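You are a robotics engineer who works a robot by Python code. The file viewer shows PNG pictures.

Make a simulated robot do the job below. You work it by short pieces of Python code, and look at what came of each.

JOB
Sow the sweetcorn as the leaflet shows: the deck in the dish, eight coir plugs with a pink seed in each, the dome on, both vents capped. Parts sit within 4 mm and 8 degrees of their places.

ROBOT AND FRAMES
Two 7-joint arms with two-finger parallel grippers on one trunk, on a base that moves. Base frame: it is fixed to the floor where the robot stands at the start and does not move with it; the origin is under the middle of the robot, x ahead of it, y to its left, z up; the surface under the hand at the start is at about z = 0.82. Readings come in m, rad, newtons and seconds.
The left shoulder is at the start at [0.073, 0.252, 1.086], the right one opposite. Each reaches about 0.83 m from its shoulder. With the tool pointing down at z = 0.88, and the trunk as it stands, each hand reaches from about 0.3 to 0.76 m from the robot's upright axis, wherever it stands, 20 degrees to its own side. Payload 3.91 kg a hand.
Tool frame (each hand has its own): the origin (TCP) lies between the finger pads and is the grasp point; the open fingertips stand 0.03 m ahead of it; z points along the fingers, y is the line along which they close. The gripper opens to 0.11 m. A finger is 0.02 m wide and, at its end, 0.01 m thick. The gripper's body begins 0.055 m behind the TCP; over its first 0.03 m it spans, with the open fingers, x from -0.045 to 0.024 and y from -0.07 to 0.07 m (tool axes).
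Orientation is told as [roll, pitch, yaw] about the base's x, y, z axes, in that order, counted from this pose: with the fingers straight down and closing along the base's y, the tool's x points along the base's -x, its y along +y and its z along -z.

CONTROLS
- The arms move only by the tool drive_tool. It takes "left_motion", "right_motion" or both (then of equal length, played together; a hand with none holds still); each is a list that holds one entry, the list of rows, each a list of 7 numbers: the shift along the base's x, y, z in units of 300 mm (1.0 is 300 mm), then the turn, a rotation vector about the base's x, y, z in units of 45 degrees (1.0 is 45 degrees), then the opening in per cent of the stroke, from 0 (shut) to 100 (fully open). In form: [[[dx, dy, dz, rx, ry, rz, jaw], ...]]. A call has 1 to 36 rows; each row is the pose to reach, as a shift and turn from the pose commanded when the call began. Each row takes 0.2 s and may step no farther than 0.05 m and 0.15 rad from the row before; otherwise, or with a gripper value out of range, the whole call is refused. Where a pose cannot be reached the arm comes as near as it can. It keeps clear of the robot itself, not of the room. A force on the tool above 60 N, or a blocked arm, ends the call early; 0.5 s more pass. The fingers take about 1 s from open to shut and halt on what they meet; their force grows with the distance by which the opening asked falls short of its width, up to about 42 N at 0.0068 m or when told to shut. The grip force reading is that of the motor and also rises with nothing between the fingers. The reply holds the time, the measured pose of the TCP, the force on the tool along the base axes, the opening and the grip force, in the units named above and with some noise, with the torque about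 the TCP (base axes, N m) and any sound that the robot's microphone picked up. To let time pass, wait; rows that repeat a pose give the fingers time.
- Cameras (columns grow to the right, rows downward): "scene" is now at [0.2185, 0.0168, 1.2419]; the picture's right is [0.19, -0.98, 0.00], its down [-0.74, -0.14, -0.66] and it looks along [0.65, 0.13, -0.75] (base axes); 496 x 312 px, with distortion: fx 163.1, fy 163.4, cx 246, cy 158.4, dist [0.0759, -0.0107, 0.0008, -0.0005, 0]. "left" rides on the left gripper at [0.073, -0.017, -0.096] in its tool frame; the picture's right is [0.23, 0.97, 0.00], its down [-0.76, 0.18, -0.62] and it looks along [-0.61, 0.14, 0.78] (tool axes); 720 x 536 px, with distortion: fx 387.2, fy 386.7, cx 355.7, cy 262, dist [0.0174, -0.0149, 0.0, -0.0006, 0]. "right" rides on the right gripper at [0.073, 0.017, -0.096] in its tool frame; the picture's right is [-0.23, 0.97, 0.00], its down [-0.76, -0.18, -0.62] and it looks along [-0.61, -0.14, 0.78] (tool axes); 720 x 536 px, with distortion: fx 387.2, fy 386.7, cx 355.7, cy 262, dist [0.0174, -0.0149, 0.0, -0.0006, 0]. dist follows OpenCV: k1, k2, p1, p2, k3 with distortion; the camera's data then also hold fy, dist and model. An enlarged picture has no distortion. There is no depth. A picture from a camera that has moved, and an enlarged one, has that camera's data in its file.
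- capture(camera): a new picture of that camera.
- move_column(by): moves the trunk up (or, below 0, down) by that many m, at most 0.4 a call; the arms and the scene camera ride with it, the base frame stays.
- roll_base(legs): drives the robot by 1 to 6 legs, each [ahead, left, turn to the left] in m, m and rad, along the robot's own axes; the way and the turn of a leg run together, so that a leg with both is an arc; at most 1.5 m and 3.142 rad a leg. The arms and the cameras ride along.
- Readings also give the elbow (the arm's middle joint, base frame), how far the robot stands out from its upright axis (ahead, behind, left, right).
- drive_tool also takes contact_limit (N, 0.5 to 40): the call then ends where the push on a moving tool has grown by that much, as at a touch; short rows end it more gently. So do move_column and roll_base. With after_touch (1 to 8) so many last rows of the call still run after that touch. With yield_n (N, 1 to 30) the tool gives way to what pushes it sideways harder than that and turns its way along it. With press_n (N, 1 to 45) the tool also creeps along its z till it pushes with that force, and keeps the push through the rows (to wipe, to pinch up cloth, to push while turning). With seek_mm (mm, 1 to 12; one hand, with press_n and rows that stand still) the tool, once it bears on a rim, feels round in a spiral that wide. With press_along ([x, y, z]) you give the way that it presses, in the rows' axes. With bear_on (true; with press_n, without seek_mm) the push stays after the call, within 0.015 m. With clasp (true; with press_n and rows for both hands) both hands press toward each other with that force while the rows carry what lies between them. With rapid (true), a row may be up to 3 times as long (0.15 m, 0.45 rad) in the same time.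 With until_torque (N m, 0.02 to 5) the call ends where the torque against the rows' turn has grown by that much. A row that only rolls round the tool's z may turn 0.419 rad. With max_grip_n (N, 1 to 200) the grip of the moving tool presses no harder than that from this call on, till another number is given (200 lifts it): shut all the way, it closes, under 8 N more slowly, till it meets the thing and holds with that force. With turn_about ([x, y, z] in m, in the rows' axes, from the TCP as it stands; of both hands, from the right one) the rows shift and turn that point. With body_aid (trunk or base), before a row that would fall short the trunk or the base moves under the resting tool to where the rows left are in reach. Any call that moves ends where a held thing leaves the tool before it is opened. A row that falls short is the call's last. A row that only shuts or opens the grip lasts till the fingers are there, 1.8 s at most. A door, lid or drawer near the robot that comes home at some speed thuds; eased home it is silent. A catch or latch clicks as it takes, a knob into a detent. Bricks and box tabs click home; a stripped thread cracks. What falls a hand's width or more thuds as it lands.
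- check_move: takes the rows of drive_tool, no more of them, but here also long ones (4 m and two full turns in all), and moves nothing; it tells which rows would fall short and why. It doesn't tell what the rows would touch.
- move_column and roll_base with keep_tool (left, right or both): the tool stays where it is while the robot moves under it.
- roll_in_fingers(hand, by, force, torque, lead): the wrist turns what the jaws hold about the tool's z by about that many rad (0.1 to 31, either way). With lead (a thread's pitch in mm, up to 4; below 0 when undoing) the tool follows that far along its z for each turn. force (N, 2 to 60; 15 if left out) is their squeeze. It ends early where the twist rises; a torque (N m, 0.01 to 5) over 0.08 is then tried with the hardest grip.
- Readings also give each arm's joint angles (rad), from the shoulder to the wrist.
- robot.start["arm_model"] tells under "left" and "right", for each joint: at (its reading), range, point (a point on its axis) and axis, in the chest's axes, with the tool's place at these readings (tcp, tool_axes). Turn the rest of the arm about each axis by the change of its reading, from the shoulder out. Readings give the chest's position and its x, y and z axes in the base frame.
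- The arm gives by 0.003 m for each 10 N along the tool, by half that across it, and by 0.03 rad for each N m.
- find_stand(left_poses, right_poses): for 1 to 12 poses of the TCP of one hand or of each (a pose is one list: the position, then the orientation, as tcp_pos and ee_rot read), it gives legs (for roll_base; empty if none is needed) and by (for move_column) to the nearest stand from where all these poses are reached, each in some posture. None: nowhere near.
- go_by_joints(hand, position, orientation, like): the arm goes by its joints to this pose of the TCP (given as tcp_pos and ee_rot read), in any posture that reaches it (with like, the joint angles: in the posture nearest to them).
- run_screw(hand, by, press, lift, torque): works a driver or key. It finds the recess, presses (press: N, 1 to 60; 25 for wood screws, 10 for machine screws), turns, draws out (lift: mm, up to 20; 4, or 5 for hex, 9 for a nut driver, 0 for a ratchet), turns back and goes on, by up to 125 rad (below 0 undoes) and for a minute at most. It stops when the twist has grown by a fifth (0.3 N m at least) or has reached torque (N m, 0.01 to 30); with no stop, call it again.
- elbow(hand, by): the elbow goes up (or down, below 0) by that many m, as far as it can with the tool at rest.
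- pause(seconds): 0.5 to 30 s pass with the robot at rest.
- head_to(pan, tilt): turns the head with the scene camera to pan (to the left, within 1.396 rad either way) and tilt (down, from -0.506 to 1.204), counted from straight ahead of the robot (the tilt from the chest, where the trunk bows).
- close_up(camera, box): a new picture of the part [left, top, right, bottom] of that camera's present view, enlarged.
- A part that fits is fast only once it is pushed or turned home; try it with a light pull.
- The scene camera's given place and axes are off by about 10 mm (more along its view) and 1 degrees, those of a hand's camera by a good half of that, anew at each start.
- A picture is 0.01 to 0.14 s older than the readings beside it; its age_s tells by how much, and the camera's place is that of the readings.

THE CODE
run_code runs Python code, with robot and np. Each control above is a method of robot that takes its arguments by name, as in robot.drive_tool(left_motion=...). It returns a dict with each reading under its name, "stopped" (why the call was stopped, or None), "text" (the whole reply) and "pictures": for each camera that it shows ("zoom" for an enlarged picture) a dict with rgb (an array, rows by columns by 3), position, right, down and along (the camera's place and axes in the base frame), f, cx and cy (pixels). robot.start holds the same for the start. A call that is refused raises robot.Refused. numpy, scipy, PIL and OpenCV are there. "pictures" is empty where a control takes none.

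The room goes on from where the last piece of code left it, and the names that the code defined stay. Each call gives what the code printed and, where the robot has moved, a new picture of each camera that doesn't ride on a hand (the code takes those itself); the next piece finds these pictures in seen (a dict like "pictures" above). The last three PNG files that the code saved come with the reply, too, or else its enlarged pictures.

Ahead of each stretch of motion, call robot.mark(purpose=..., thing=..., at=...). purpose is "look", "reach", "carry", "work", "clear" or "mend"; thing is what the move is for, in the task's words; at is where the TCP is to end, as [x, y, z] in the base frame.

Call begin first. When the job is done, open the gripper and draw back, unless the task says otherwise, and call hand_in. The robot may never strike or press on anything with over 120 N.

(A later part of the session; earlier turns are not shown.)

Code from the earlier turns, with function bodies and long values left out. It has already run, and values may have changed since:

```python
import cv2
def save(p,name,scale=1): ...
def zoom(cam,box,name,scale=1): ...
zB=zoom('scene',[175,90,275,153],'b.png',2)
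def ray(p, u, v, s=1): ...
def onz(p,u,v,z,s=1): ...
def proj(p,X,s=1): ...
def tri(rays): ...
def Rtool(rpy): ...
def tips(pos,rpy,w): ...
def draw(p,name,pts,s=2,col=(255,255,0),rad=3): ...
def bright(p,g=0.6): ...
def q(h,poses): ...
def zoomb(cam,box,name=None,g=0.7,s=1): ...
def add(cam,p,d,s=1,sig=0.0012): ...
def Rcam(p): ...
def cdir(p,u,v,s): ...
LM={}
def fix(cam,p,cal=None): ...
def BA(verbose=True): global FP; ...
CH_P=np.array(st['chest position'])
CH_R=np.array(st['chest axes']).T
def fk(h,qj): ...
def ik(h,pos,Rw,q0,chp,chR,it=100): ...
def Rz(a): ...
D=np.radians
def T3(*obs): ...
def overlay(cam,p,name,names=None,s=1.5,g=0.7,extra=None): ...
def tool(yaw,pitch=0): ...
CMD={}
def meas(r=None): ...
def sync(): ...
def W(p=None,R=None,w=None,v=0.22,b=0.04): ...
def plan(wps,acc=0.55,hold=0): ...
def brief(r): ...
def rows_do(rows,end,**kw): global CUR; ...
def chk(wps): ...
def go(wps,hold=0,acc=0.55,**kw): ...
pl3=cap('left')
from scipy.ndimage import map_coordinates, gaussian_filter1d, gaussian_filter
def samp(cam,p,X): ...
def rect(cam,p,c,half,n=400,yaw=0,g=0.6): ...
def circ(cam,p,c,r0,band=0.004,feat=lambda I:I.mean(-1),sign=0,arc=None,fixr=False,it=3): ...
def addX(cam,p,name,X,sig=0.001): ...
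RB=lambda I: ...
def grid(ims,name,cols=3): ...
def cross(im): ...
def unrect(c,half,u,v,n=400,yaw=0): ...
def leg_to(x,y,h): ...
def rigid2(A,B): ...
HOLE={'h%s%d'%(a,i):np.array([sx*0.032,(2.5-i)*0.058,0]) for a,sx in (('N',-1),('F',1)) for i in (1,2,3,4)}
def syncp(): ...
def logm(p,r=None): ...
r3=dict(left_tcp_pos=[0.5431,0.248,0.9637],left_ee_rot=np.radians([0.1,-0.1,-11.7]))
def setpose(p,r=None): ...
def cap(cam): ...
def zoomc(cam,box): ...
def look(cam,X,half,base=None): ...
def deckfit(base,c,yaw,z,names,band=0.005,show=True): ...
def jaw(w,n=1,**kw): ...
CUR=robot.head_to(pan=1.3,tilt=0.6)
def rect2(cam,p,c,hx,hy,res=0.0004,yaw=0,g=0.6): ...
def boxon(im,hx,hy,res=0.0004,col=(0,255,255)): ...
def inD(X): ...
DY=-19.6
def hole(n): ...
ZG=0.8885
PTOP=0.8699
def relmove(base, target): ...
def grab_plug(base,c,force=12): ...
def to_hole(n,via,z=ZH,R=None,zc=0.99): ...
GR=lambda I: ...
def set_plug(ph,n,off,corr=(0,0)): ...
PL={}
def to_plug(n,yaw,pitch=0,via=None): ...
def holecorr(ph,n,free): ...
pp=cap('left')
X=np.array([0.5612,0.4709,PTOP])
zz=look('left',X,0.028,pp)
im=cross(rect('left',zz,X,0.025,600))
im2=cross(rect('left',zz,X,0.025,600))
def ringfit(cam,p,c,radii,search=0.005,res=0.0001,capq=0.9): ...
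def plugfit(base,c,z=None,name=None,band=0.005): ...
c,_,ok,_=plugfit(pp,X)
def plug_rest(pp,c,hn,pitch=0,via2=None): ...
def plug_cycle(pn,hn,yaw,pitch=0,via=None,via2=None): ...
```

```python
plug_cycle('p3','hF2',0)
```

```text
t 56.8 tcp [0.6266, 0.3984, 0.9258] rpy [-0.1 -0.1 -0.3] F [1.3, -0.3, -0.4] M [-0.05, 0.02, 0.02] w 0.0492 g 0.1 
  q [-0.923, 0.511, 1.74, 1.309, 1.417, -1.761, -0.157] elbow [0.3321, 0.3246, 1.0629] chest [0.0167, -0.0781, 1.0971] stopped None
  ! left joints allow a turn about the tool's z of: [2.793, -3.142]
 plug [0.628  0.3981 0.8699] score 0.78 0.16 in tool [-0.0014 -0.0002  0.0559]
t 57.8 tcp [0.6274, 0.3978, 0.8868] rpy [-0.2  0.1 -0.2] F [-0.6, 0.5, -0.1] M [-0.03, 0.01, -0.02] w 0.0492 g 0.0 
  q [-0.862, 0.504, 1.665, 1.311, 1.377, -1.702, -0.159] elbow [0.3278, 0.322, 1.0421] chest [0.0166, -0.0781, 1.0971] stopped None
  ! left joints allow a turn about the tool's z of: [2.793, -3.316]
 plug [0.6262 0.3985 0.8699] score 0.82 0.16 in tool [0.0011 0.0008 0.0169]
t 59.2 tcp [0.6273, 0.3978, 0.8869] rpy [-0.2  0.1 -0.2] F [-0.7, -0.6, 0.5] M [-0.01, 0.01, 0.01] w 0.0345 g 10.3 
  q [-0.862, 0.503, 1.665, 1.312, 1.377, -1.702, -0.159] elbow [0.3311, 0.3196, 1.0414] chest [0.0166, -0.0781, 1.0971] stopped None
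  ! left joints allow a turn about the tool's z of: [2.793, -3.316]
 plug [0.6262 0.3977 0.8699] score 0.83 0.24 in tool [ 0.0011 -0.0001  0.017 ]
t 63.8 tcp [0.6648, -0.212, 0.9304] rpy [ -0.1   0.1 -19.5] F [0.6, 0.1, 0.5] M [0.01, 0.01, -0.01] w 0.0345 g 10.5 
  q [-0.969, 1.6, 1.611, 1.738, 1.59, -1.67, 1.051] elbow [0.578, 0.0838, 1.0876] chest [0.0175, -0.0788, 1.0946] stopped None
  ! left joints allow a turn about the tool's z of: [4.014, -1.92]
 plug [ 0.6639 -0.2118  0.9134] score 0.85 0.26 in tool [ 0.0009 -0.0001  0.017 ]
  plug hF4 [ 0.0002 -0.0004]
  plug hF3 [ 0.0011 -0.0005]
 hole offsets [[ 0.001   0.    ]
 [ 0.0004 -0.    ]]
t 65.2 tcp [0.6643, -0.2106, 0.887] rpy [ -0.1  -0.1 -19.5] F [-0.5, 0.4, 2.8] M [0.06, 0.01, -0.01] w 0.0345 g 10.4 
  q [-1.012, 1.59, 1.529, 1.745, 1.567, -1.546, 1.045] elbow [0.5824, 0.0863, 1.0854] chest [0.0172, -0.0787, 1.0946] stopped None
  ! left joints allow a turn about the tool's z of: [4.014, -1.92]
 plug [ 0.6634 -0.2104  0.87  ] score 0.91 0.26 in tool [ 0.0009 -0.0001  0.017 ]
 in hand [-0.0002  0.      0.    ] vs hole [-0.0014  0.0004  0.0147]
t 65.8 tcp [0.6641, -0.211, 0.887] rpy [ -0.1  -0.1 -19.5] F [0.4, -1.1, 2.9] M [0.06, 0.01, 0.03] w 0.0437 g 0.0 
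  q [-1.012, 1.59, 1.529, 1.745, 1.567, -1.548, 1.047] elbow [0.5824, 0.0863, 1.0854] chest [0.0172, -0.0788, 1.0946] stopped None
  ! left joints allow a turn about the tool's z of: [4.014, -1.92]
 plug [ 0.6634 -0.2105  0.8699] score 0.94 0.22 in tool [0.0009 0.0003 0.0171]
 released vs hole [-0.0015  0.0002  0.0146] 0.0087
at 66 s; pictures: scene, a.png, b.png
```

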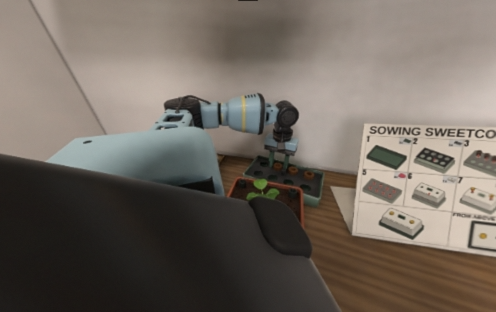

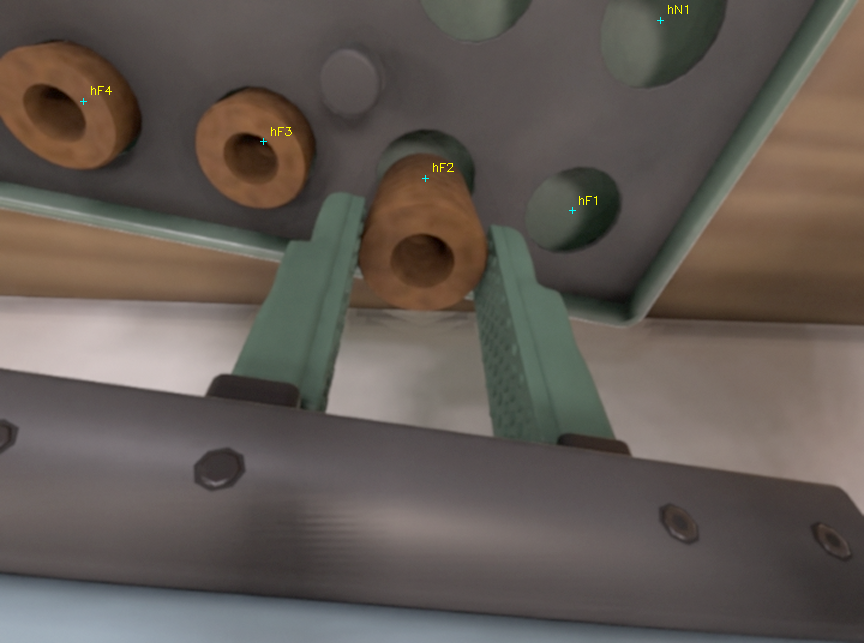

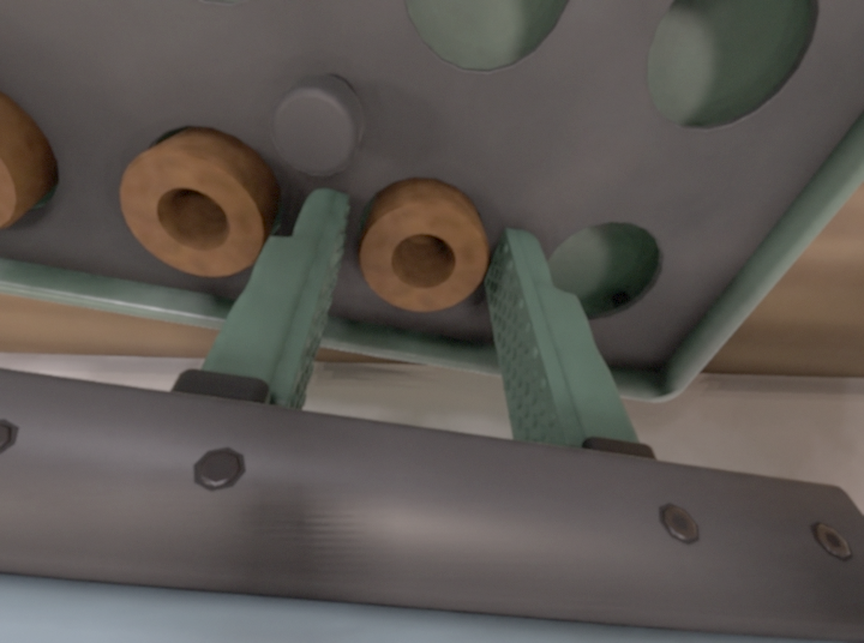

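```python
ZG=0.8905
plug_cycle('p4','hF1',-8)
```

```text
t 70.1 tcp [0.6876, 0.3947, 0.9258] rpy [ 0.1  0.1 -8.2] F [-0.8, 0.1, 0.5] M [-0.01, 0.03, 0.0] w 0.0493 g 0.1 
  q [-0.92, 0.717, 1.77, 1.045, 1.354, -1.761, -0.358] elbow [0.3968, 0.3062, 1.0642] chest [0.0176, -0.0787, 1.0931] stopped None
  ! left joints allow a turn about the tool's z of: [2.618, -3.491]
 plug [0.6896 0.3953 0.8699] score 0.81 0.16 in tool [-0.002   0.0008  0.0559]
t 71.2 tcp [0.6891, 0.3956, 0.8889] rpy [ 0.1  0.1 -8.1] F [0.8, -0.9, 0.5] M [-0.01, 0.0, 0.01] w 0.0493 g 0.1 
  q [-0.852, 0.714, 1.691, 1.038, 1.326, -1.703, -0.363] elbow [0.3945, 0.2987, 1.045] chest [0.0175, -0.0787, 1.0931] stopped None
  ! left joints allow a turn about the tool's z of: [2.618, -3.491]
 plug [0.6884 0.3959 0.8699] score 0.82 0.16 in tool [0.0007 0.0002 0.019 ]
t 72.7 tcp [0.689, 0.3957, 0.8888] rpy [ 0.1  0.1 -8.1] F [0.1, 0.8, 0.3] M [0.03, -0.01, -0.02] w 0.0349 g 9.4 
  q [-0.852, 0.714, 1.691, 1.038, 1.326, -1.703, -0.363] elbow [0.3945, 0.2987, 1.045] chest [0.0176, -0.0787, 1.0931] stopped None
  ! left joints allow a turn about the tool's z of: [2.618, -3.491]
 plug [0.6885 0.3957 0.8699] score 0.82 0.23 in tool [ 0.0005 -0.0001  0.0189]
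t 77.1 tcp [0.6847, -0.1556, 0.9294] rpy [  0.2   0.2 -19.8] F [0.4, 0.9, 0.5] M [-0.04, -0.01, 0.0] w 0.0349 g 10.1 
  q [-0.791, 1.464, 1.452, 1.756, 1.567, -1.7, 0.93] elbow [0.5662, 0.1257, 1.079] chest [0.0174, -0.0777, 1.0952] stopped None
  ! left joints allow a turn about the tool's z of: [3.84, -1.92]
 plug [ 0.6842 -0.1554  0.9105] score 0.85 0.25 in tool [ 0.0004 -0.      0.0189]
  plug hF3 [ 0.0009 -0.    ]
  plug hF2 [0.0006 0.0016]
 hole offsets []
Traceback (most recent call last):
  File "code46", line 2, in <module>
    plug_cycle('p4','hF1',-8)
    ~~~~~~~~~~^^^^^^^^^^^^^^^
  File "code44", line 33, in plug_cycle
    pp,c=to_plug(pn,yaw,pitch,via); plug_rest(pp,c,hn,pitch,via2)
                                    ~~~~~~~~~^^^^^^^^^^^^^^^^^^^^
  File "code44", line 30, in plug_rest
    assert d is not None and np.linalg.norm(d)<0.003
           ^^^^^^^^^^^^^^^^^^^^^^^^^^^^^^^^^^^^^^^^^
AssertionError
at 77 s; pictures: scene, a.png
```

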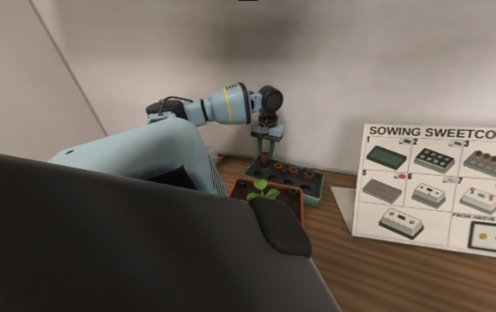

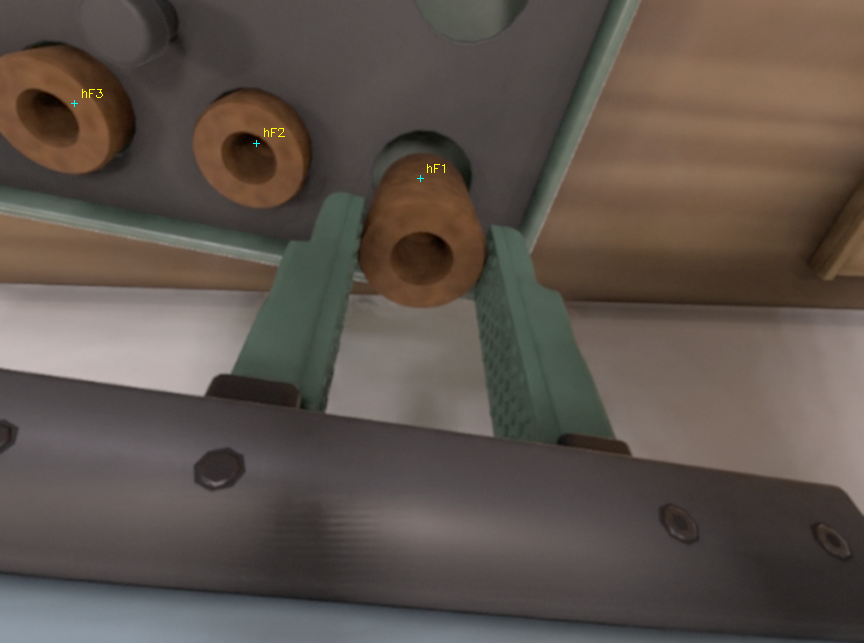

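```python
def holecorr(ph,n,free=None):
    zz=look('left',hole(n),0.028,ph)
    cc,rad,ql=circ('left',zz,hole(n),0.018,band=0.003,feat=GR,sign=-1,it=3,arc=(180+DY-75,180+DY+75),fixr=True)
    print(' hole',n,cc-hole(n),round(ql,2)); return (cc-hole(n))[:2] if ql>0.6 else None
ph=cap('left'); d=holecorr(ph,'hF1'); off=np.array([0.0005,-0.0001,0.0189])
assert d is not None and np.linalg.norm(d)<0.003
b,PL['hF1']=set_plug(ph,'hF1',off,d); save(bright(b),'b.png',1.2)
def simstand(bx,by,hd,tg):
    chR=Rz(D(hd))@CH_R; chp=Rz(D(hd))@CH_P+np.array([bx,by,0]); print('stand',bx,by,hd,'shoulder',chp+chR@np.array([0.02,0.252,0]))
    for n,(p,y,pit) in tg.items():
        qj,e,pts=ik('left',p,tool(y,pit),[-0.8,1,1.5,1.4,1.5,-1.7,0.3],chp,chR)
        print(' ',n,round(e,4),qj.round(2),'elbow',pts[3].round(2),'d',np.linalg.norm(pts[5]-pts[1]).round(3))
print(CUR['robot x, y, heading'])
tg={'p7':([0.781,0.47,0.89],0,0),'p7up':([0.781,0.47,1.0],0,0),'p8':([0.789,0.35,0.89],-9,0),'cap2':([0.781,0.42,0.86],0,0),'sB1':([0.453,0.548,0.865],-10,0),'sC':([0.4365,0.356,0.857],0,0),'sB3':([0.4325,0.413,0.865],0,0),'hF4':([0.6255,-0.32,0.9],-20,0),'hF4up':([0.6255,-0.32,0.98],-20,0),'dome':([0.693,0.185,1.04],80,0),'domeD':([0.624,-0.227,1.04],70,0),'domeD2':([0.624,-0.227,1.04],-110,0)}
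simstand(0.012,0.11,-68.4,tg)
print('wall', [onz(fix('left',ph),u,v,0.82,1.2) for u,v in [(20,286),(840,308)]])
```

```text
hole hF1 [0.001 0.001 0.   ] 1.0
t 78.5 tcp [0.6852, -0.1557, 0.8892] rpy [  0.2   0.2 -19.8] F [0.3, -1.4, 0.2] M [0.03, -0.02, 0.0] w 0.0349 g 10.3 
  q [-0.824, 1.457, 1.367, 1.761, 1.548, -1.581, 0.93] elbow [0.5648, 0.1297, 1.0782] chest [0.0174, -0.0777, 1.0952] stopped None
  ! left joints allow a turn about the tool's z of: [3.84, -1.92]
 plug [ 0.6847 -0.1555  0.8703] score 0.91 0.26 in tool [ 0.0005 -0.      0.0189]
 in hand [-0.      0.0001  0.    ] vs hole [ 0.0002 -0.0004  0.015 ]
t 79.0 tcp [0.6852, -0.1557, 0.8891] rpy [  0.2   0.2 -19.8] F [-0.2, -0.1, -0.4] M [0.04, -0.03, -0.02] w 0.0438 g 0.0 
  q [-0.824, 1.457, 1.367, 1.761, 1.548, -1.581, 0.929] elbow [0.566, 0.1276, 1.0783] chest [0.0173, -0.0777, 1.0952] stopped None
  ! left joints allow a turn about the tool's z of: [3.84, -1.92]
 plug [ 0.6849 -0.1557  0.8699] score 0.93 0.26 in tool [ 0.0003 -0.0001  0.0192]
 released vs hole [ 0.0003 -0.0006  0.0146] 0.0087
[-0.0028, -0.0256, -1.193]
stand 0.012 0.11 -68.4 shoulder [0.2735 0.135  1.0865]
  p7 0.0 [-0.67  0.97  1.73  0.85  1.11 -1.77 -0.19] elbow [0.49 0.39 1.03] d 0.608
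  p7up 0.0001 [-0.96  1.06  2.11  0.76  1.09 -1.94 -0.23] elbow [0.5  0.38 1.09] d 0.617
  p8 0.0 [-0.58  0.96  1.57  1.22  1.19 -1.83  0.03] elbow [0.49 0.38 1.01] d 0.559
  cap2 0.0 [-0.59  0.92  1.57  1.06  1.16 -1.74 -0.01] elbow [0.48 0.39 1.01] d 0.583
  sB1 0.0 [-0.9  -0.06  1.6   1.77  1.44 -1.62 -0.41] elbow [0.16 0.45 1.04] d 0.451
  sC 0.0001 [-0.89 -0.13  1.5   2.44  1.41 -1.62  0.36] elbow [0.14 0.44 1.04] d 0.278
  sB3 0.0001 [-0.9  -0.18  1.56  2.28  1.44 -1.63  0.15] elbow [0.12 0.43 1.04] d 0.322
  hF4 0.0001 [-0.71  2.4   0.95  1.11  1.97 -1.33  1.09] elbow [ 0.56 -0.02  1.15] d 0.575
  hF4up 0.0001 [-0.6   2.41  0.98  1.07  1.99 -1.49  1.07] elbow [ 0.55 -0.02  1.18] d 0.581
  dome 0.0174 [-0.89  1.06  1.96  1.79  1.62 -2.    2.3 ] elbow [0.5  0.38 1.08] d 0.446
  domeD 0.0 [-0.15  2.26  0.62  1.42  2.11 -1.47  2.67] elbow [0.56 0.07 1.25] d 0.524
  domeD2 0.0 [-0.24  2.2   0.78  1.42  2.01 -1.55 -0.43] elbow [0.57 0.08 1.22] d 0.524
wall [array([ 0.7302, -0.3697,  0.82  ]), array([0.7986, 0.0609, 0.82  ])]
at 79 s; pictures: scene, b.png
```

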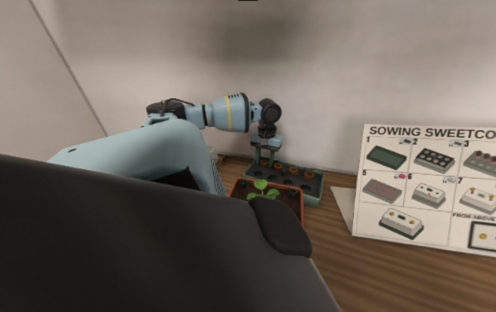

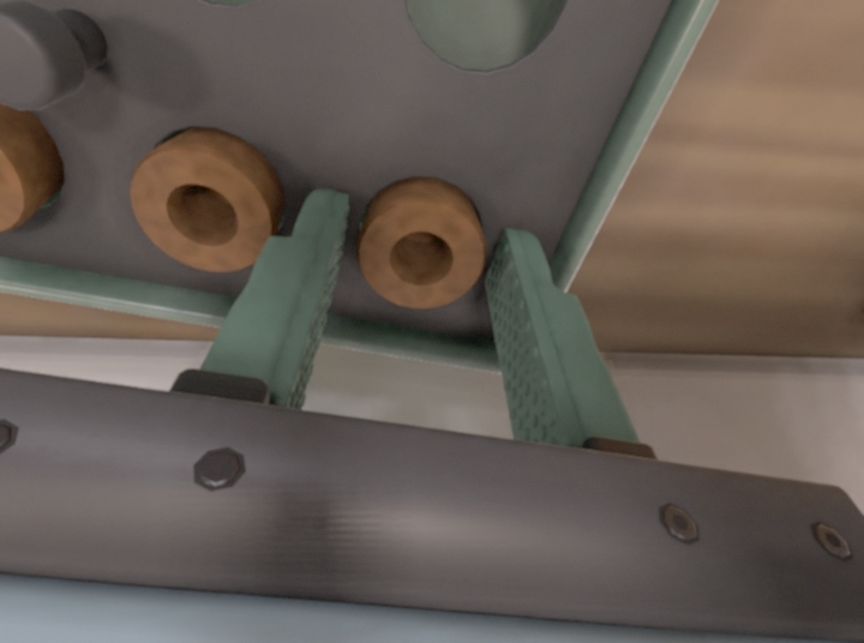

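```python
p0=CMD['p']; robot.mark(purpose='clear',thing='coir plug',at=[p0[0]-0.02,p0[1]+0.04,0.985])
go([W([p0[0],p0[1],0.96],b=0.03),W([p0[0]-0.02,p0[1]+0.04,0.985])])
lg=leg_to(0.012,0.11,CUR['robot x, y, heading'][2]); print(lg)
robot.mark(purpose='reach',thing='coir plug',at=[LM['p6'][0],LM['p6'][1],ZG])
h0=CUR['left_ee_rot'][2]
r=robot.roll_base(legs=[lg]); CUR=r; brief(r); print(r['robot x, y, heading'],r['stands out'])
dyw=r['left_ee_rot'][2]-h0; print(np.degrees(dyw))
CMD['p']=meas()[0]+[0,0,0.0007]; CMD['R']=Rz(dyw)@CMD['R']
pb=cap('left'); overlay('left',pb,'a.png',['cFL','cNL','bFR','vR','vL'],s=1.2,extra={n:[*PL[n][:2],PTOP] for n in PL})
```

```text
t 80.5 tcp [0.6635, -0.1169, 0.9844] rpy [  0.2   0.1 -19.7] F [0.2, -0.1, -0.8] M [0.01, -0.01, 0.03] w 0.0438 g 0.0 
  q [-0.644, 1.37, 1.527, 1.859, 1.593, -1.918, 0.944] elbow [0.5546, 0.15, 1.0688] chest [0.0173, -0.0777, 1.0952] stopped None
  ! left joints allow a turn about the tool's z of: [3.84, -1.92]
[-0.12057813464130646, 0.06377549252199445, 0.0]
t 82.2 tcp [0.6794, 0.0194, 0.9851] rpy [  0.2   0.2 -19.7] F [0.2, -0.4, -0.1] M [-0.03, 0.01, -0.02] w 0.0438 g 0.0 
  q [-0.644, 1.372, 1.527, 1.857, 1.593, -1.92, 0.942] elbow [0.5689, 0.2863, 1.0722] chest [0.0327, 0.0572, 1.0949] stopped None
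[0.0128, 0.111, -1.197] [0.476, 0.307, 0.656, 0.408]
0.0
at 82 s; pictures: scene, a.png
```

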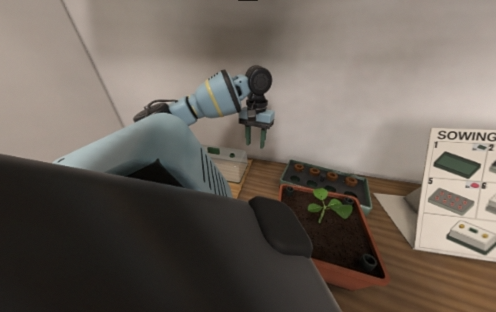

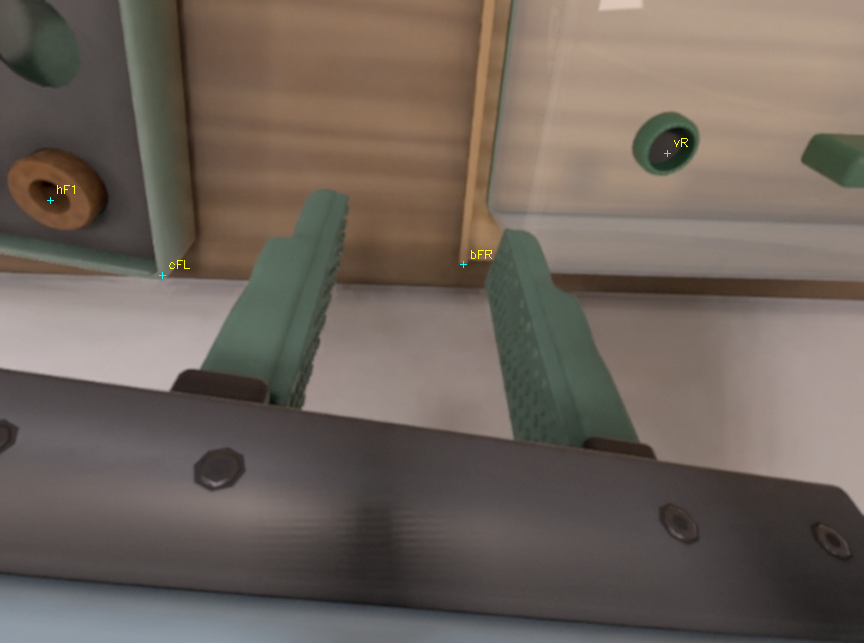

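```python
zv1=look('left',LM['vR'],0.025,pb); save(bright(zv1),'c.png'); pbs=pb
GOFF=np.array([0,0,0.0195])
def grab_plug(base,c,force=12):
    tgt=np.array([c[0],c[1],PTOP+0.0011])-CMD['R']@GOFF
    t=relmove(base,tgt)
    robot.mark(purpose='reach',thing='coir plug',at=list(tgt))
    go([W([t[0],t[1],t[2]+0.018],v=0.1,b=0.01),W(t,v=0.08)])
    b=cap('left'); e=b['tcp']+b['Rt']@GOFF; c1,r1,q1,zz=plugfit(b,[e[0],e[1],PTOP],band=0.004)
    off=b['Rt'].T@(c1-b['tcp'])
    if q1<0.6 or abs(off[0])>0.003 or abs(off[1])>0.003:
        save(bright(b),'a.png',1.5); raise RuntimeError('plug not centred')
    jaw(0.0,max_grip_n=force)
    assert 0.028<CUR['left_width']<0.037
    b2=cap('left'); c2,r2,q2,zz=plugfit(b2,c1,band=0.003)
    return b2,b2['Rt'].T@(c2-b2['tcp']),r2
def to_plug(n,yaw,pitch=0,via=None,zc=0.985):
    P=LM[n]-tool(yaw,pitch)@GOFF; p0=CMD['p']; robot.mark(purpose='reach',thing='coir plug',at=[P[0],P[1],ZG])
    wps=([W([p0[0],p0[1],zc],b=0.06)] if p0[2]<0.97 else [])+(via or [])
    go(wps+[W([P[0],P[1],zc],tool(yaw,pitch),w=0.050,b=0.06),W([P[0],P[1],0.925])])
    pp=cap('left'); c,r1,q1,zz=plugfit(pp,[LM[n][0],LM[n][1],PTOP])
    if q1<0.7: save(bright(pp),'a.png',1.5); raise RuntimeError('plug not found')
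    global PPRE; PPRE=pp
    return pp,c
pp,c=to_plug('p6',-15); overlay('left',pp,'c.png',['p5','p6','p7','p8','vL'],s=1.2)
```

```text
t 84.9 tcp [0.7357, 0.378, 0.923] rpy [  0.    0.  -14.9] F [-0.2, -0.4, 0.4] M [0.02, 0.01, 0.01] w 0.0496 g 0.1 
  q [-0.817, 0.801, 1.686, 1.419, 1.372, -1.815, -0.023] elbow [0.4364, 0.4225, 1.0455] chest [0.0322, 0.0563, 1.098] stopped None
  ! left joints allow a turn about the tool's z of: [2.967, -2.967]
 plug [0.7373 0.3789 0.8699] score 0.82 0.16 in tool [-0.0013  0.0012  0.0531]
at 85 s; pictures: scene, c.png
```

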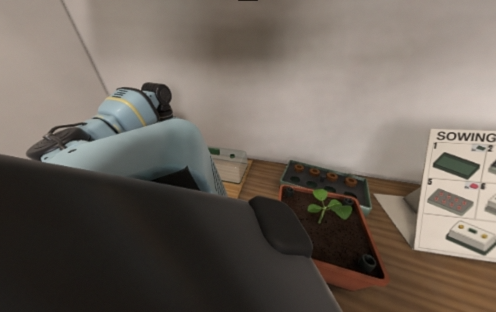

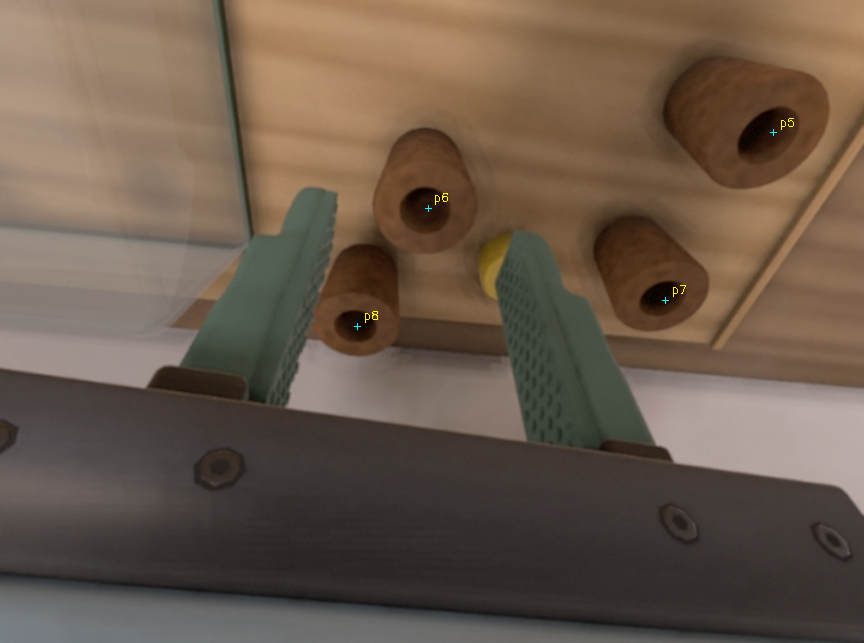

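```python
print('wall',[onz(fix('left',pp),u,v,0.82,1.2) for u,v in [(400,346),(850,386)]])
plug_rest(pp,c,'hN4')
zK=zoomc('scene',[265,145,385,225]); save(bright(zK),'c.png',2)
```

```text
wall [array([0.8437, 0.3613, 0.82  ]), array([0.8869, 0.6329, 0.82  ])]
t 85.8 tcp [0.7385, 0.3802, 0.8918] rpy [  0.    0.  -14.9] F [-0.9, -0.1, -1.0] M [0.04, 0.0, -0.01] w 0.0496 g 0.1 
  q [-0.805, 0.789, 1.599, 1.412, 1.377, -1.731, -0.026] elbow [0.4346, 0.4216, 1.0368] chest [0.0323, 0.0578, 1.0954] stopped None
  ! left joints allow a turn about the tool's z of: [2.967, -3.142]
 plug [0.7391 0.3805 0.8699] score 0.9 0.19 in tool [-0.0005  0.0005  0.0219]
t 87.2 tcp [0.7385, 0.3803, 0.892] rpy [  0.    0.  -14.9] F [0.4, 0.6, -0.7] M [0.01, 0.0, -0.02] w 0.0345 g 10.2 
  q [-0.805, 0.789, 1.599, 1.412, 1.377, -1.731, -0.026] elbow [0.4328, 0.4221, 1.0388] chest [0.0323, 0.0578, 1.0954] stopped None
  ! left joints allow a turn about the tool's z of: [2.967, -3.142]
 plug [0.7392 0.3801 0.8699] score 0.87 0.23 in tool [-0.0007 -0.      0.0221]
t 92.2 tcp [0.5642, -0.2986, 0.929] rpy [  0.1  -0.2 -19.5] F [0.5, 0.0, -0.2] M [-0.01, 0.03, -0.02] w 0.0345 g 10.3 
  q [-0.876, 2.25, 1.417, 1.429, 1.67, -1.559, 1.382] elbow [0.5833, 0.008, 1.1174] chest [0.0319, 0.0567, 1.097] stopped None
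  ! left joints allow a turn about the tool's z of: [4.363, -1.571]
 plug [ 0.5651 -0.2988  0.9069] score 0.91 0.23 in tool [-0.0009  0.0001  0.0221]
 hole hN4 [-0.0001  0.0015  0.    ] 0.99
t 93.3 tcp [0.5649, -0.2976, 0.8921] rpy [  0.1  -0.2 -19.5] F [-0.5, -0.1, 0.0] M [-0.03, 0.01, 0.03] w 0.0345 g 10.0 
  q [-0.892, 2.248, 1.337, 1.443, 1.672, -1.464, 1.388] elbow [0.5817, 0.011, 1.1132] chest [0.0322, 0.0565, 1.0983] stopped None
  ! left joints allow a turn about the tool's z of: [4.363, -1.571]
 plug [ 0.5657 -0.2978  0.87  ] score 0.88 0.26 in tool [-0.0008  0.0001  0.0221]
 in hand [-0.      0.0001  0.    ] vs hole [ 0.001  -0.0008  0.0147]
t 93.8 tcp [0.5651, -0.2979, 0.892] rpy [ -0.1   0.2 -19.5] F [-0.5, 0.6, 0.2] M [-0.03, 0.01, -0.02] w 0.0447 g 0.0 
  q [-0.894, 2.246, 1.339, 1.44, 1.677, -1.463, 1.379] elbow [0.5806, 0.0105, 1.1117] chest [0.0321, 0.0565, 1.0983] stopped None
  ! left joints allow a turn about the tool's z of: [4.363, -1.571]
 plug [ 0.5642 -0.2982  0.8699] score 0.89 0.25 in tool [ 0.0007 -0.0006  0.0221]
 released vs hole [-0.0006 -0.0012  0.0146] 0.0087
at 94 s; pictures: scene, a.png, b.png, c.png
```

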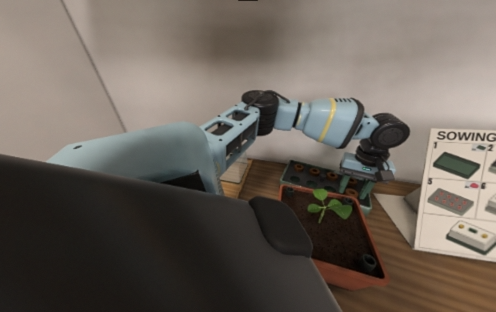

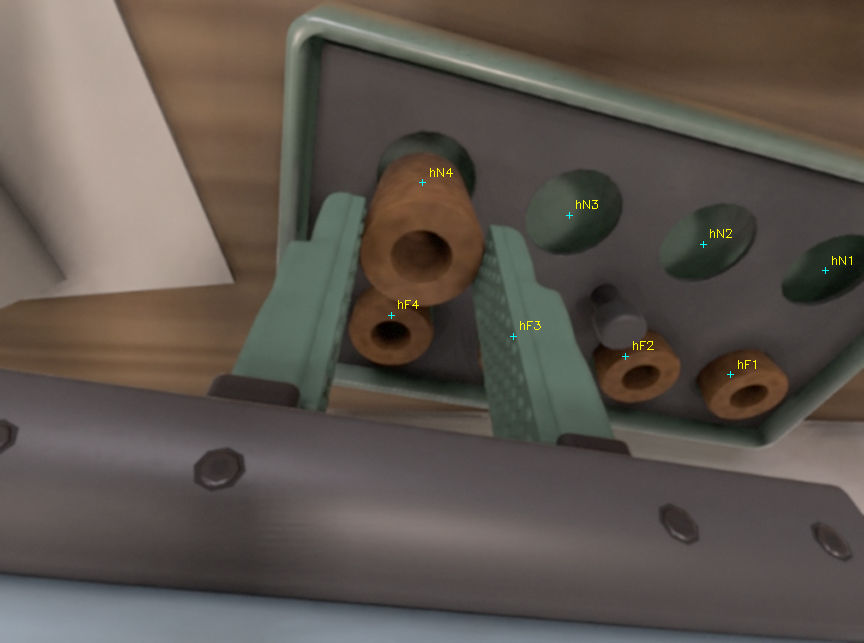

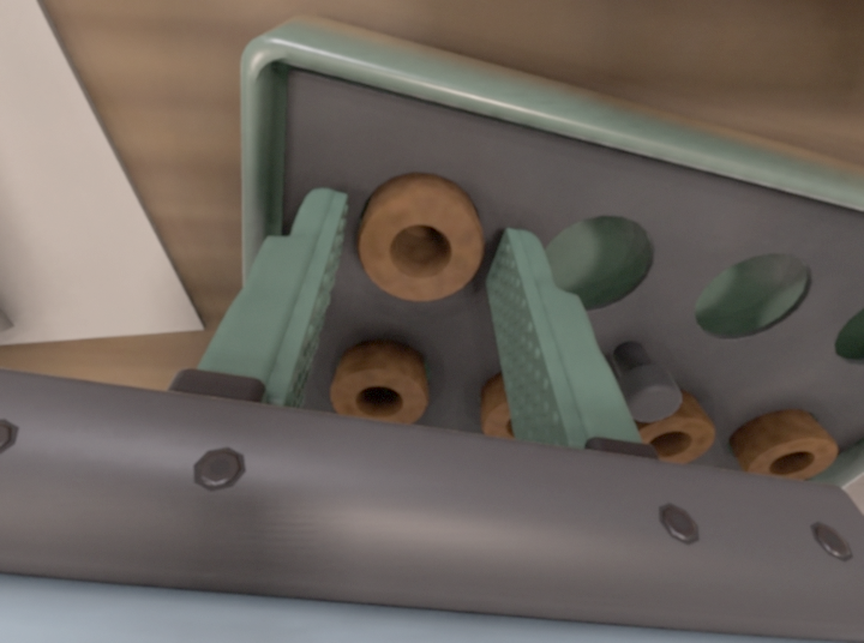

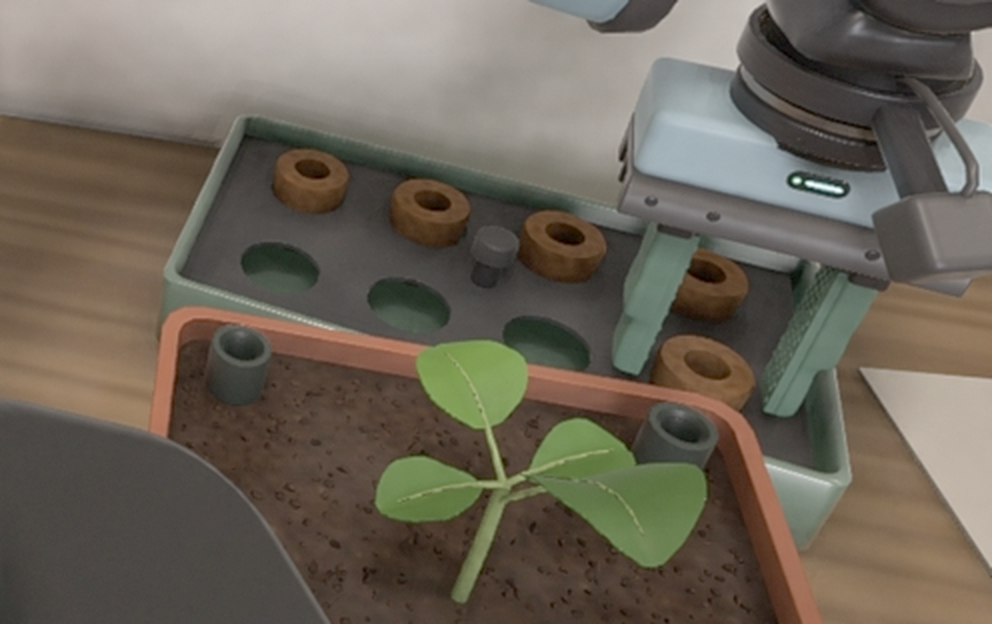

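```python
plug_cycle('p5','hN3',-8)
```

```text
t 98.8 tcp [0.7133, 0.4847, 0.9268] rpy [ 0.1  0.1 -8.2] F [0.0, -0.6, 0.1] M [0.0, 0.01, 0.01] w 0.0493 g 0.0 
  q [-0.888, 0.726, 1.724, 1.189, 1.363, -1.763, -0.206] elbow [0.4134, 0.4346, 1.0606] chest [0.0323, 0.0587, 1.1023] stopped None
  ! left joints allow a turn about the tool's z of: [2.793, -3.316]
 plug [0.7174 0.4859 0.8699] score 0.74 0.16 in tool [-0.004   0.0017  0.0569]
t 99.7 tcp [0.719, 0.4856, 0.8872] rpy [ 0.1  0.1 -8.2] F [-0.2, -0.1, -0.5] M [0.0, 0.0, 0.01] w 0.0493 g 0.0 
  q [-0.826, 0.73, 1.637, 1.162, 1.333, -1.698, -0.22] elbow [0.4161, 0.4319, 1.0472] chest [0.0323, 0.0587, 1.1023] stopped None
  ! left joints allow a turn about the tool's z of: [2.793, -3.316]
 plug [0.717  0.486  0.8699] score 0.89 0.14 in tool [0.002  0.0001 0.0173]
t 101.1 tcp [0.7208, 0.4855, 0.8873] rpy [ 0.1  0.1 -8.2] F [0.5, -0.5, 0.2] M [-0.01, 0.0, -0.01] w 0.0347 g 10.6 
  q [-0.826, 0.73, 1.639, 1.162, 1.333, -1.698, -0.22] elbow [0.4161, 0.4319, 1.0472] chest [0.0323, 0.0587, 1.1023] stopped None
  ! left joints allow a turn about the tool's z of: [2.793, -3.316]
 plug [0.7186 0.4857 0.8699] score 0.8 0.25 in tool [ 0.0022 -0.0001  0.0174]
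t 106.3 tcp [0.5845, -0.2468, 0.9289] rpy [  0.3   0.3 -19.5] F [0.8, 0.2, -0.2] M [0.0, 0.0, 0.02] w 0.0347 g 10.4 
  q [-0.883, 2.087, 1.405, 1.574, 1.656, -1.555, 1.365] elbow [0.5968, 0.0641, 1.122] chest [0.0306, 0.0586, 1.1076] stopped None
  ! left joints allow a turn about the tool's z of: [4.363, -1.571]
 plug [ 0.5824 -0.246   0.9115] score 0.82 0.25 in tool [ 0.0022 -0.      0.0174]
 hole hN3 [ 0.0002 -0.0004  0.    ] 0.99
t 107.6 tcp [0.5866, -0.2426, 0.888] rpy [  0.3   0.3 -19.5] F [0.1, 0.8, -0.2] M [-0.03, -0.01, -0.03] w 0.0347 g 10.3 
  q [-0.873, 2.093, 1.264, 1.576, 1.662, -1.422, 1.358] elbow [0.5979, 0.0606, 1.1224] chest [0.0306, 0.0588, 1.108] stopped None
  ! left joints allow a turn about the tool's z of: [4.363, -1.571]
 plug [ 0.5846 -0.2419  0.8706] score 0.91 0.27 in tool [ 0.0021 -0.0001  0.0174]
 in hand [-0.0002  0.     -0.    ] vs hole [0.     0.0024 0.0153]
t 108.2 tcp [0.5866, -0.2427, 0.888] rpy [  0.2   0.3 -19.6] F [-0.3, 0.2, 0.0] M [-0.01, 0.0, -0.01] w 0.0436 g 0.1 
  q [-0.873, 2.093, 1.265, 1.576, 1.662, -1.422, 1.36] elbow [0.5979, 0.0606, 1.1224] chest [0.0306, 0.0587, 1.1079] stopped None
  ! left joints allow a turn about the tool's z of: [4.363, -1.571]
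 plug [ 0.5848 -0.2419  0.8699] score 0.98 0.2 in tool [0.0018 0.     0.0181]
 released vs hole [0.0002 0.0023 0.0146] 0.0087
at 108 s; pictures: scene, a.png, b.png
```

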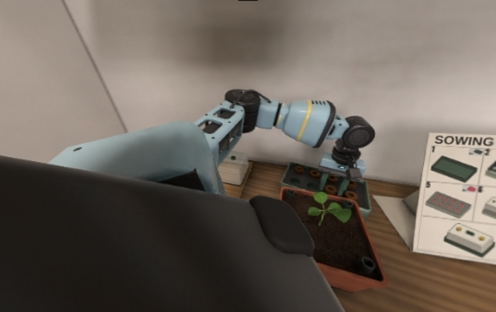

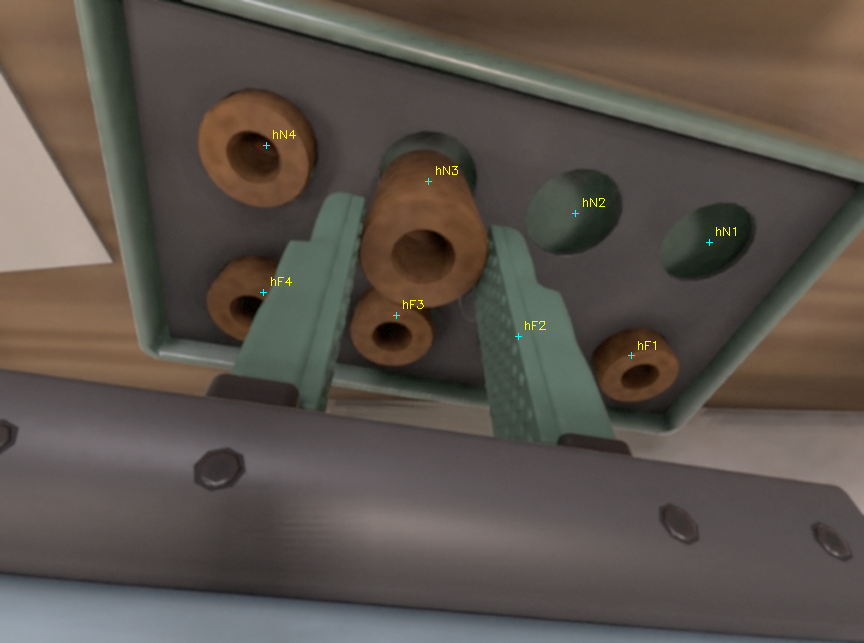

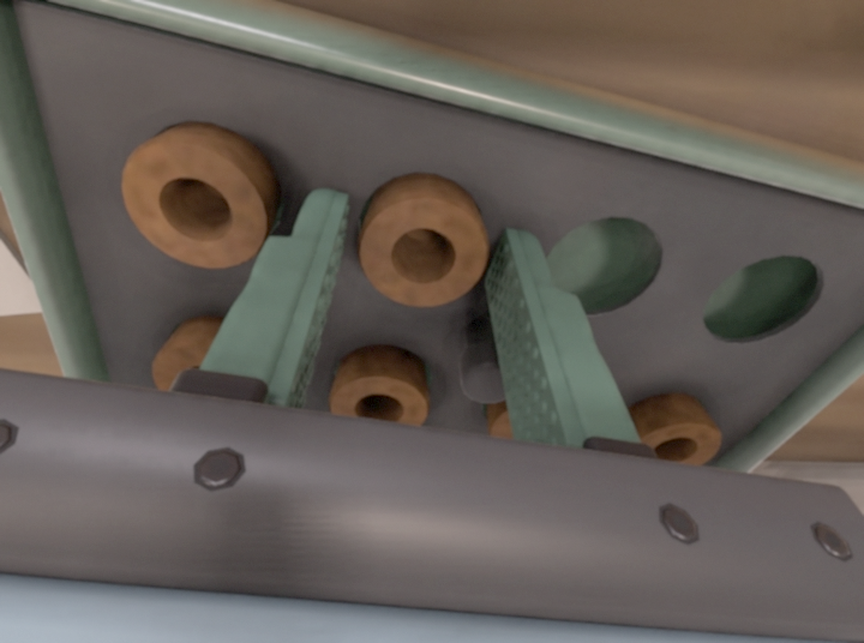

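```python
plug_cycle('p7','hN2',-5); overlay('left',PPRE,'c.png',['p7','p8'],s=1.2); PP7=PPRE
```

```text
t 113.0 tcp [0.7767, 0.4699, 0.9234] rpy [ 0.2  0.1 -5. ] F [-0.3, -0.2, 0.1] M [-0.01, 0.04, 0.02] w 0.0501 g 0.1 
  q [-0.894, 0.962, 1.724, 0.864, 1.319, -1.724, -0.239] elbow [0.4795, 0.3969, 1.0732] chest [0.0297, 0.0596, 1.106] stopped None
  ! left joints allow a turn about the tool's z of: [2.793, -3.316]
 plug [0.7778 0.471  0.8699] score 0.79 0.15 in tool [-0.0011  0.001   0.0535]
t 113.9 tcp [0.7798, 0.4703, 0.8912] rpy [ 0.2  0.1 -5. ] F [0.0, 0.1, 0.2] M [0.02, 0.0, -0.01] w 0.0501 g 0.1 
  q [-0.82, 0.956, 1.63, 0.852, 1.309, -1.669, -0.246] elbow [0.4788, 0.3911, 1.0624] chest [0.0299, 0.0596, 1.106] stopped None
  ! left joints allow a turn about the tool's z of: [2.618, -3.316]
 plug [0.7799 0.4706 0.8699] score 0.89 0.19 in tool [-0.0001  0.0003  0.0213]
t 115.2 tcp [0.7796, 0.4705, 0.8912] rpy [ 0.2  0.1 -5. ] F [-1.0, 0.1, -0.5] M [-0.01, 0.0, 0.01] w 0.0348 g 8.9 
  q [-0.82, 0.956, 1.63, 0.852, 1.309, -1.669, -0.246] elbow [0.4788, 0.3911, 1.0624] chest [0.0298, 0.0596, 1.106] stopped None
  ! left joints allow a turn about the tool's z of: [2.618, -3.316]
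 plug [0.7799 0.4705 0.8699] score 0.89 0.24 in tool [-0.0003 -0.0001  0.0213]
t 120.1 tcp [0.6038, -0.19, 0.9294] rpy [  0.2  -0.1 -19.4] F [-0.6, 0.4, -0.4] M [0.0, -0.02, -0.02] w 0.0348 g 9.8 
  q [-0.86, 1.916, 1.4, 1.712, 1.634, -1.567, 1.337] elbow [0.6052, 0.1182, 1.1192] chest [0.0321, 0.0591, 1.1079] stopped None
  ! left joints allow a turn about the tool's z of: [4.189, -1.571]
 plug [ 0.6043 -0.1902  0.9081] score 0.89 0.25 in tool [-0.0005 -0.0001  0.0213]
 hole hN2 [0.0014 0.001  0.    ] 1.0
t 121.2 tcp [0.6049, -0.1886, 0.8915] rpy [  0.2  -0.1 -19.4] F [-0.1, 0.4, 0.5] M [0.01, -0.01, -0.01] w 0.0348 g 10.2 
  q [-0.894, 1.915, 1.316, 1.714, 1.607, -1.459, 1.335] elbow [0.6033, 0.1186, 1.1139] chest [0.0316, 0.0595, 1.1098] stopped None
  ! left joints allow a turn about the tool's z of: [4.189, -1.571]
 plug [ 0.6054 -0.1888  0.8702] score 0.97 0.27 in tool [-0.0005 -0.0001  0.0213]
 in hand [-0.0002  0.      0.    ] vs hole [ 0.0001 -0.0005  0.0149]
t 121.8 tcp [0.6046, -0.1886, 0.8914] rpy [  0.1  -0.1 -19.7] F [0.2, 1.0, 0.5] M [0.0, 0.01, -0.01] w 0.0438 g 0.0 
  q [-0.894, 1.915, 1.316, 1.716, 1.607, -1.459, 1.33] elbow [0.6033, 0.1186, 1.1139] chest [0.0316, 0.0595, 1.1098] stopped None
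  ! left joints allow a turn about the tool's z of: [4.189, -1.571]
 plug [ 0.6054 -0.1889  0.8699] score 0.99 0.27 in tool [-0.0008 -0.0001  0.0215]
 released vs hole [ 0.0001 -0.0007  0.0146] 0.0087
at 122 s; pictures: scene, a.png, b.png, c.png
```

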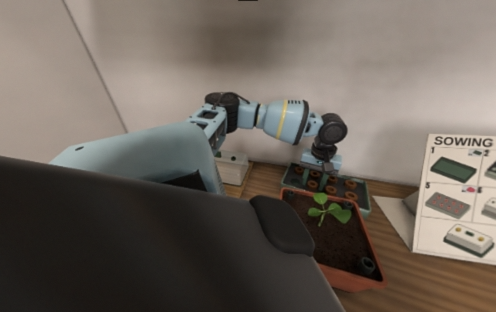

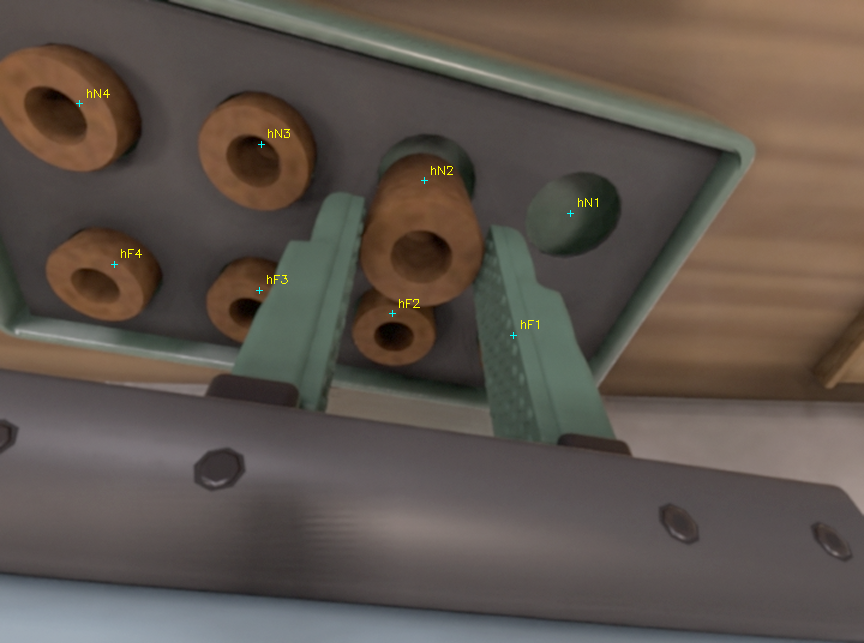

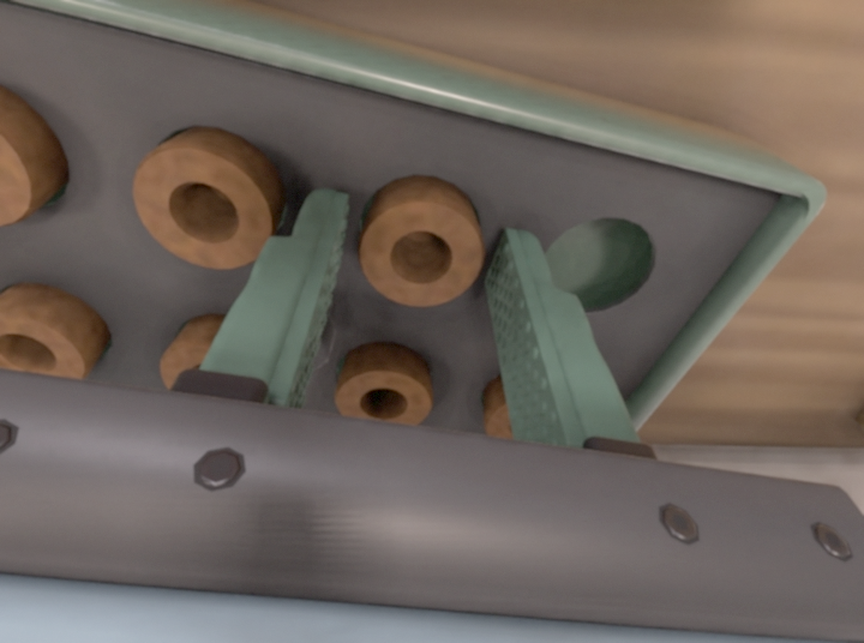

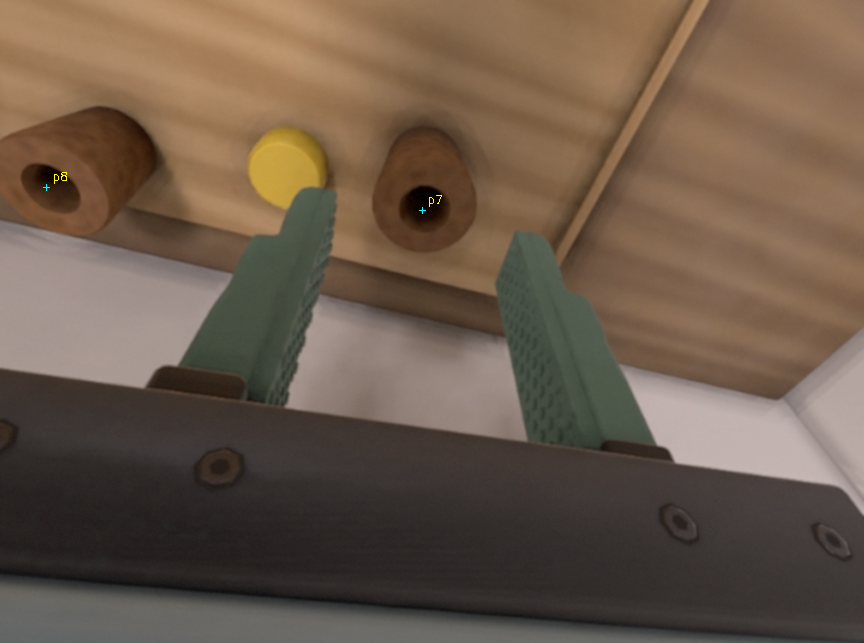

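```python
print(pp['tcp'])
ppf=fix('left',pp)
print('left rim',[onz(ppf,u,v,0.827,1.2) for u,v in [(222,0),(252,232)]])
vm=(LM['vL']+LM['vR'])/2; vv=LM['vL']-LM['vR']; DOY=np.degrees(np.arctan2(-vv[0],vv[1])); print(vm,DOY,np.linalg.norm(vv))
c0=np.array([vm[0],vm[1],0.828])
grid([boxon(rect2(c_,p_,c0,0.1,0.19,0.0005,yaw=DOY),0.0675,0.129,0.0005) for c_,p_ in [('left',pp),('left',pbs),('left',setpose(pl3,r3)),('scene',zB)]],'a.png',2)
c1=np.array([vm[0],vm[1],0.900])
grid([boxon(rect2(c_,p_,c1,0.1,0.19,0.0005,yaw=DOY),0.0675,0.129,0.0005) for c_,p_ in [('left',pp),('left',pbs),('left',pl3),('scene',zB)]],'b.png',2)
c8,_,_=ringfit('left',PP7,LM['p8']*[1,1,0]+[0,0,PTOP],[0.0087,0.01705]); print(c8)
```

```text
[0.7357 0.378  0.923 ]
left rim [array([0.6804, 0.314 , 0.827 ]), array([0.766 , 0.3008, 0.827 ])]
[0.6925 0.1862 0.9083] -8.682728150637715 0.15681324351861642
[0.787  0.3511 0.8699]
at 122 s; pictures: a.png, b.png
```

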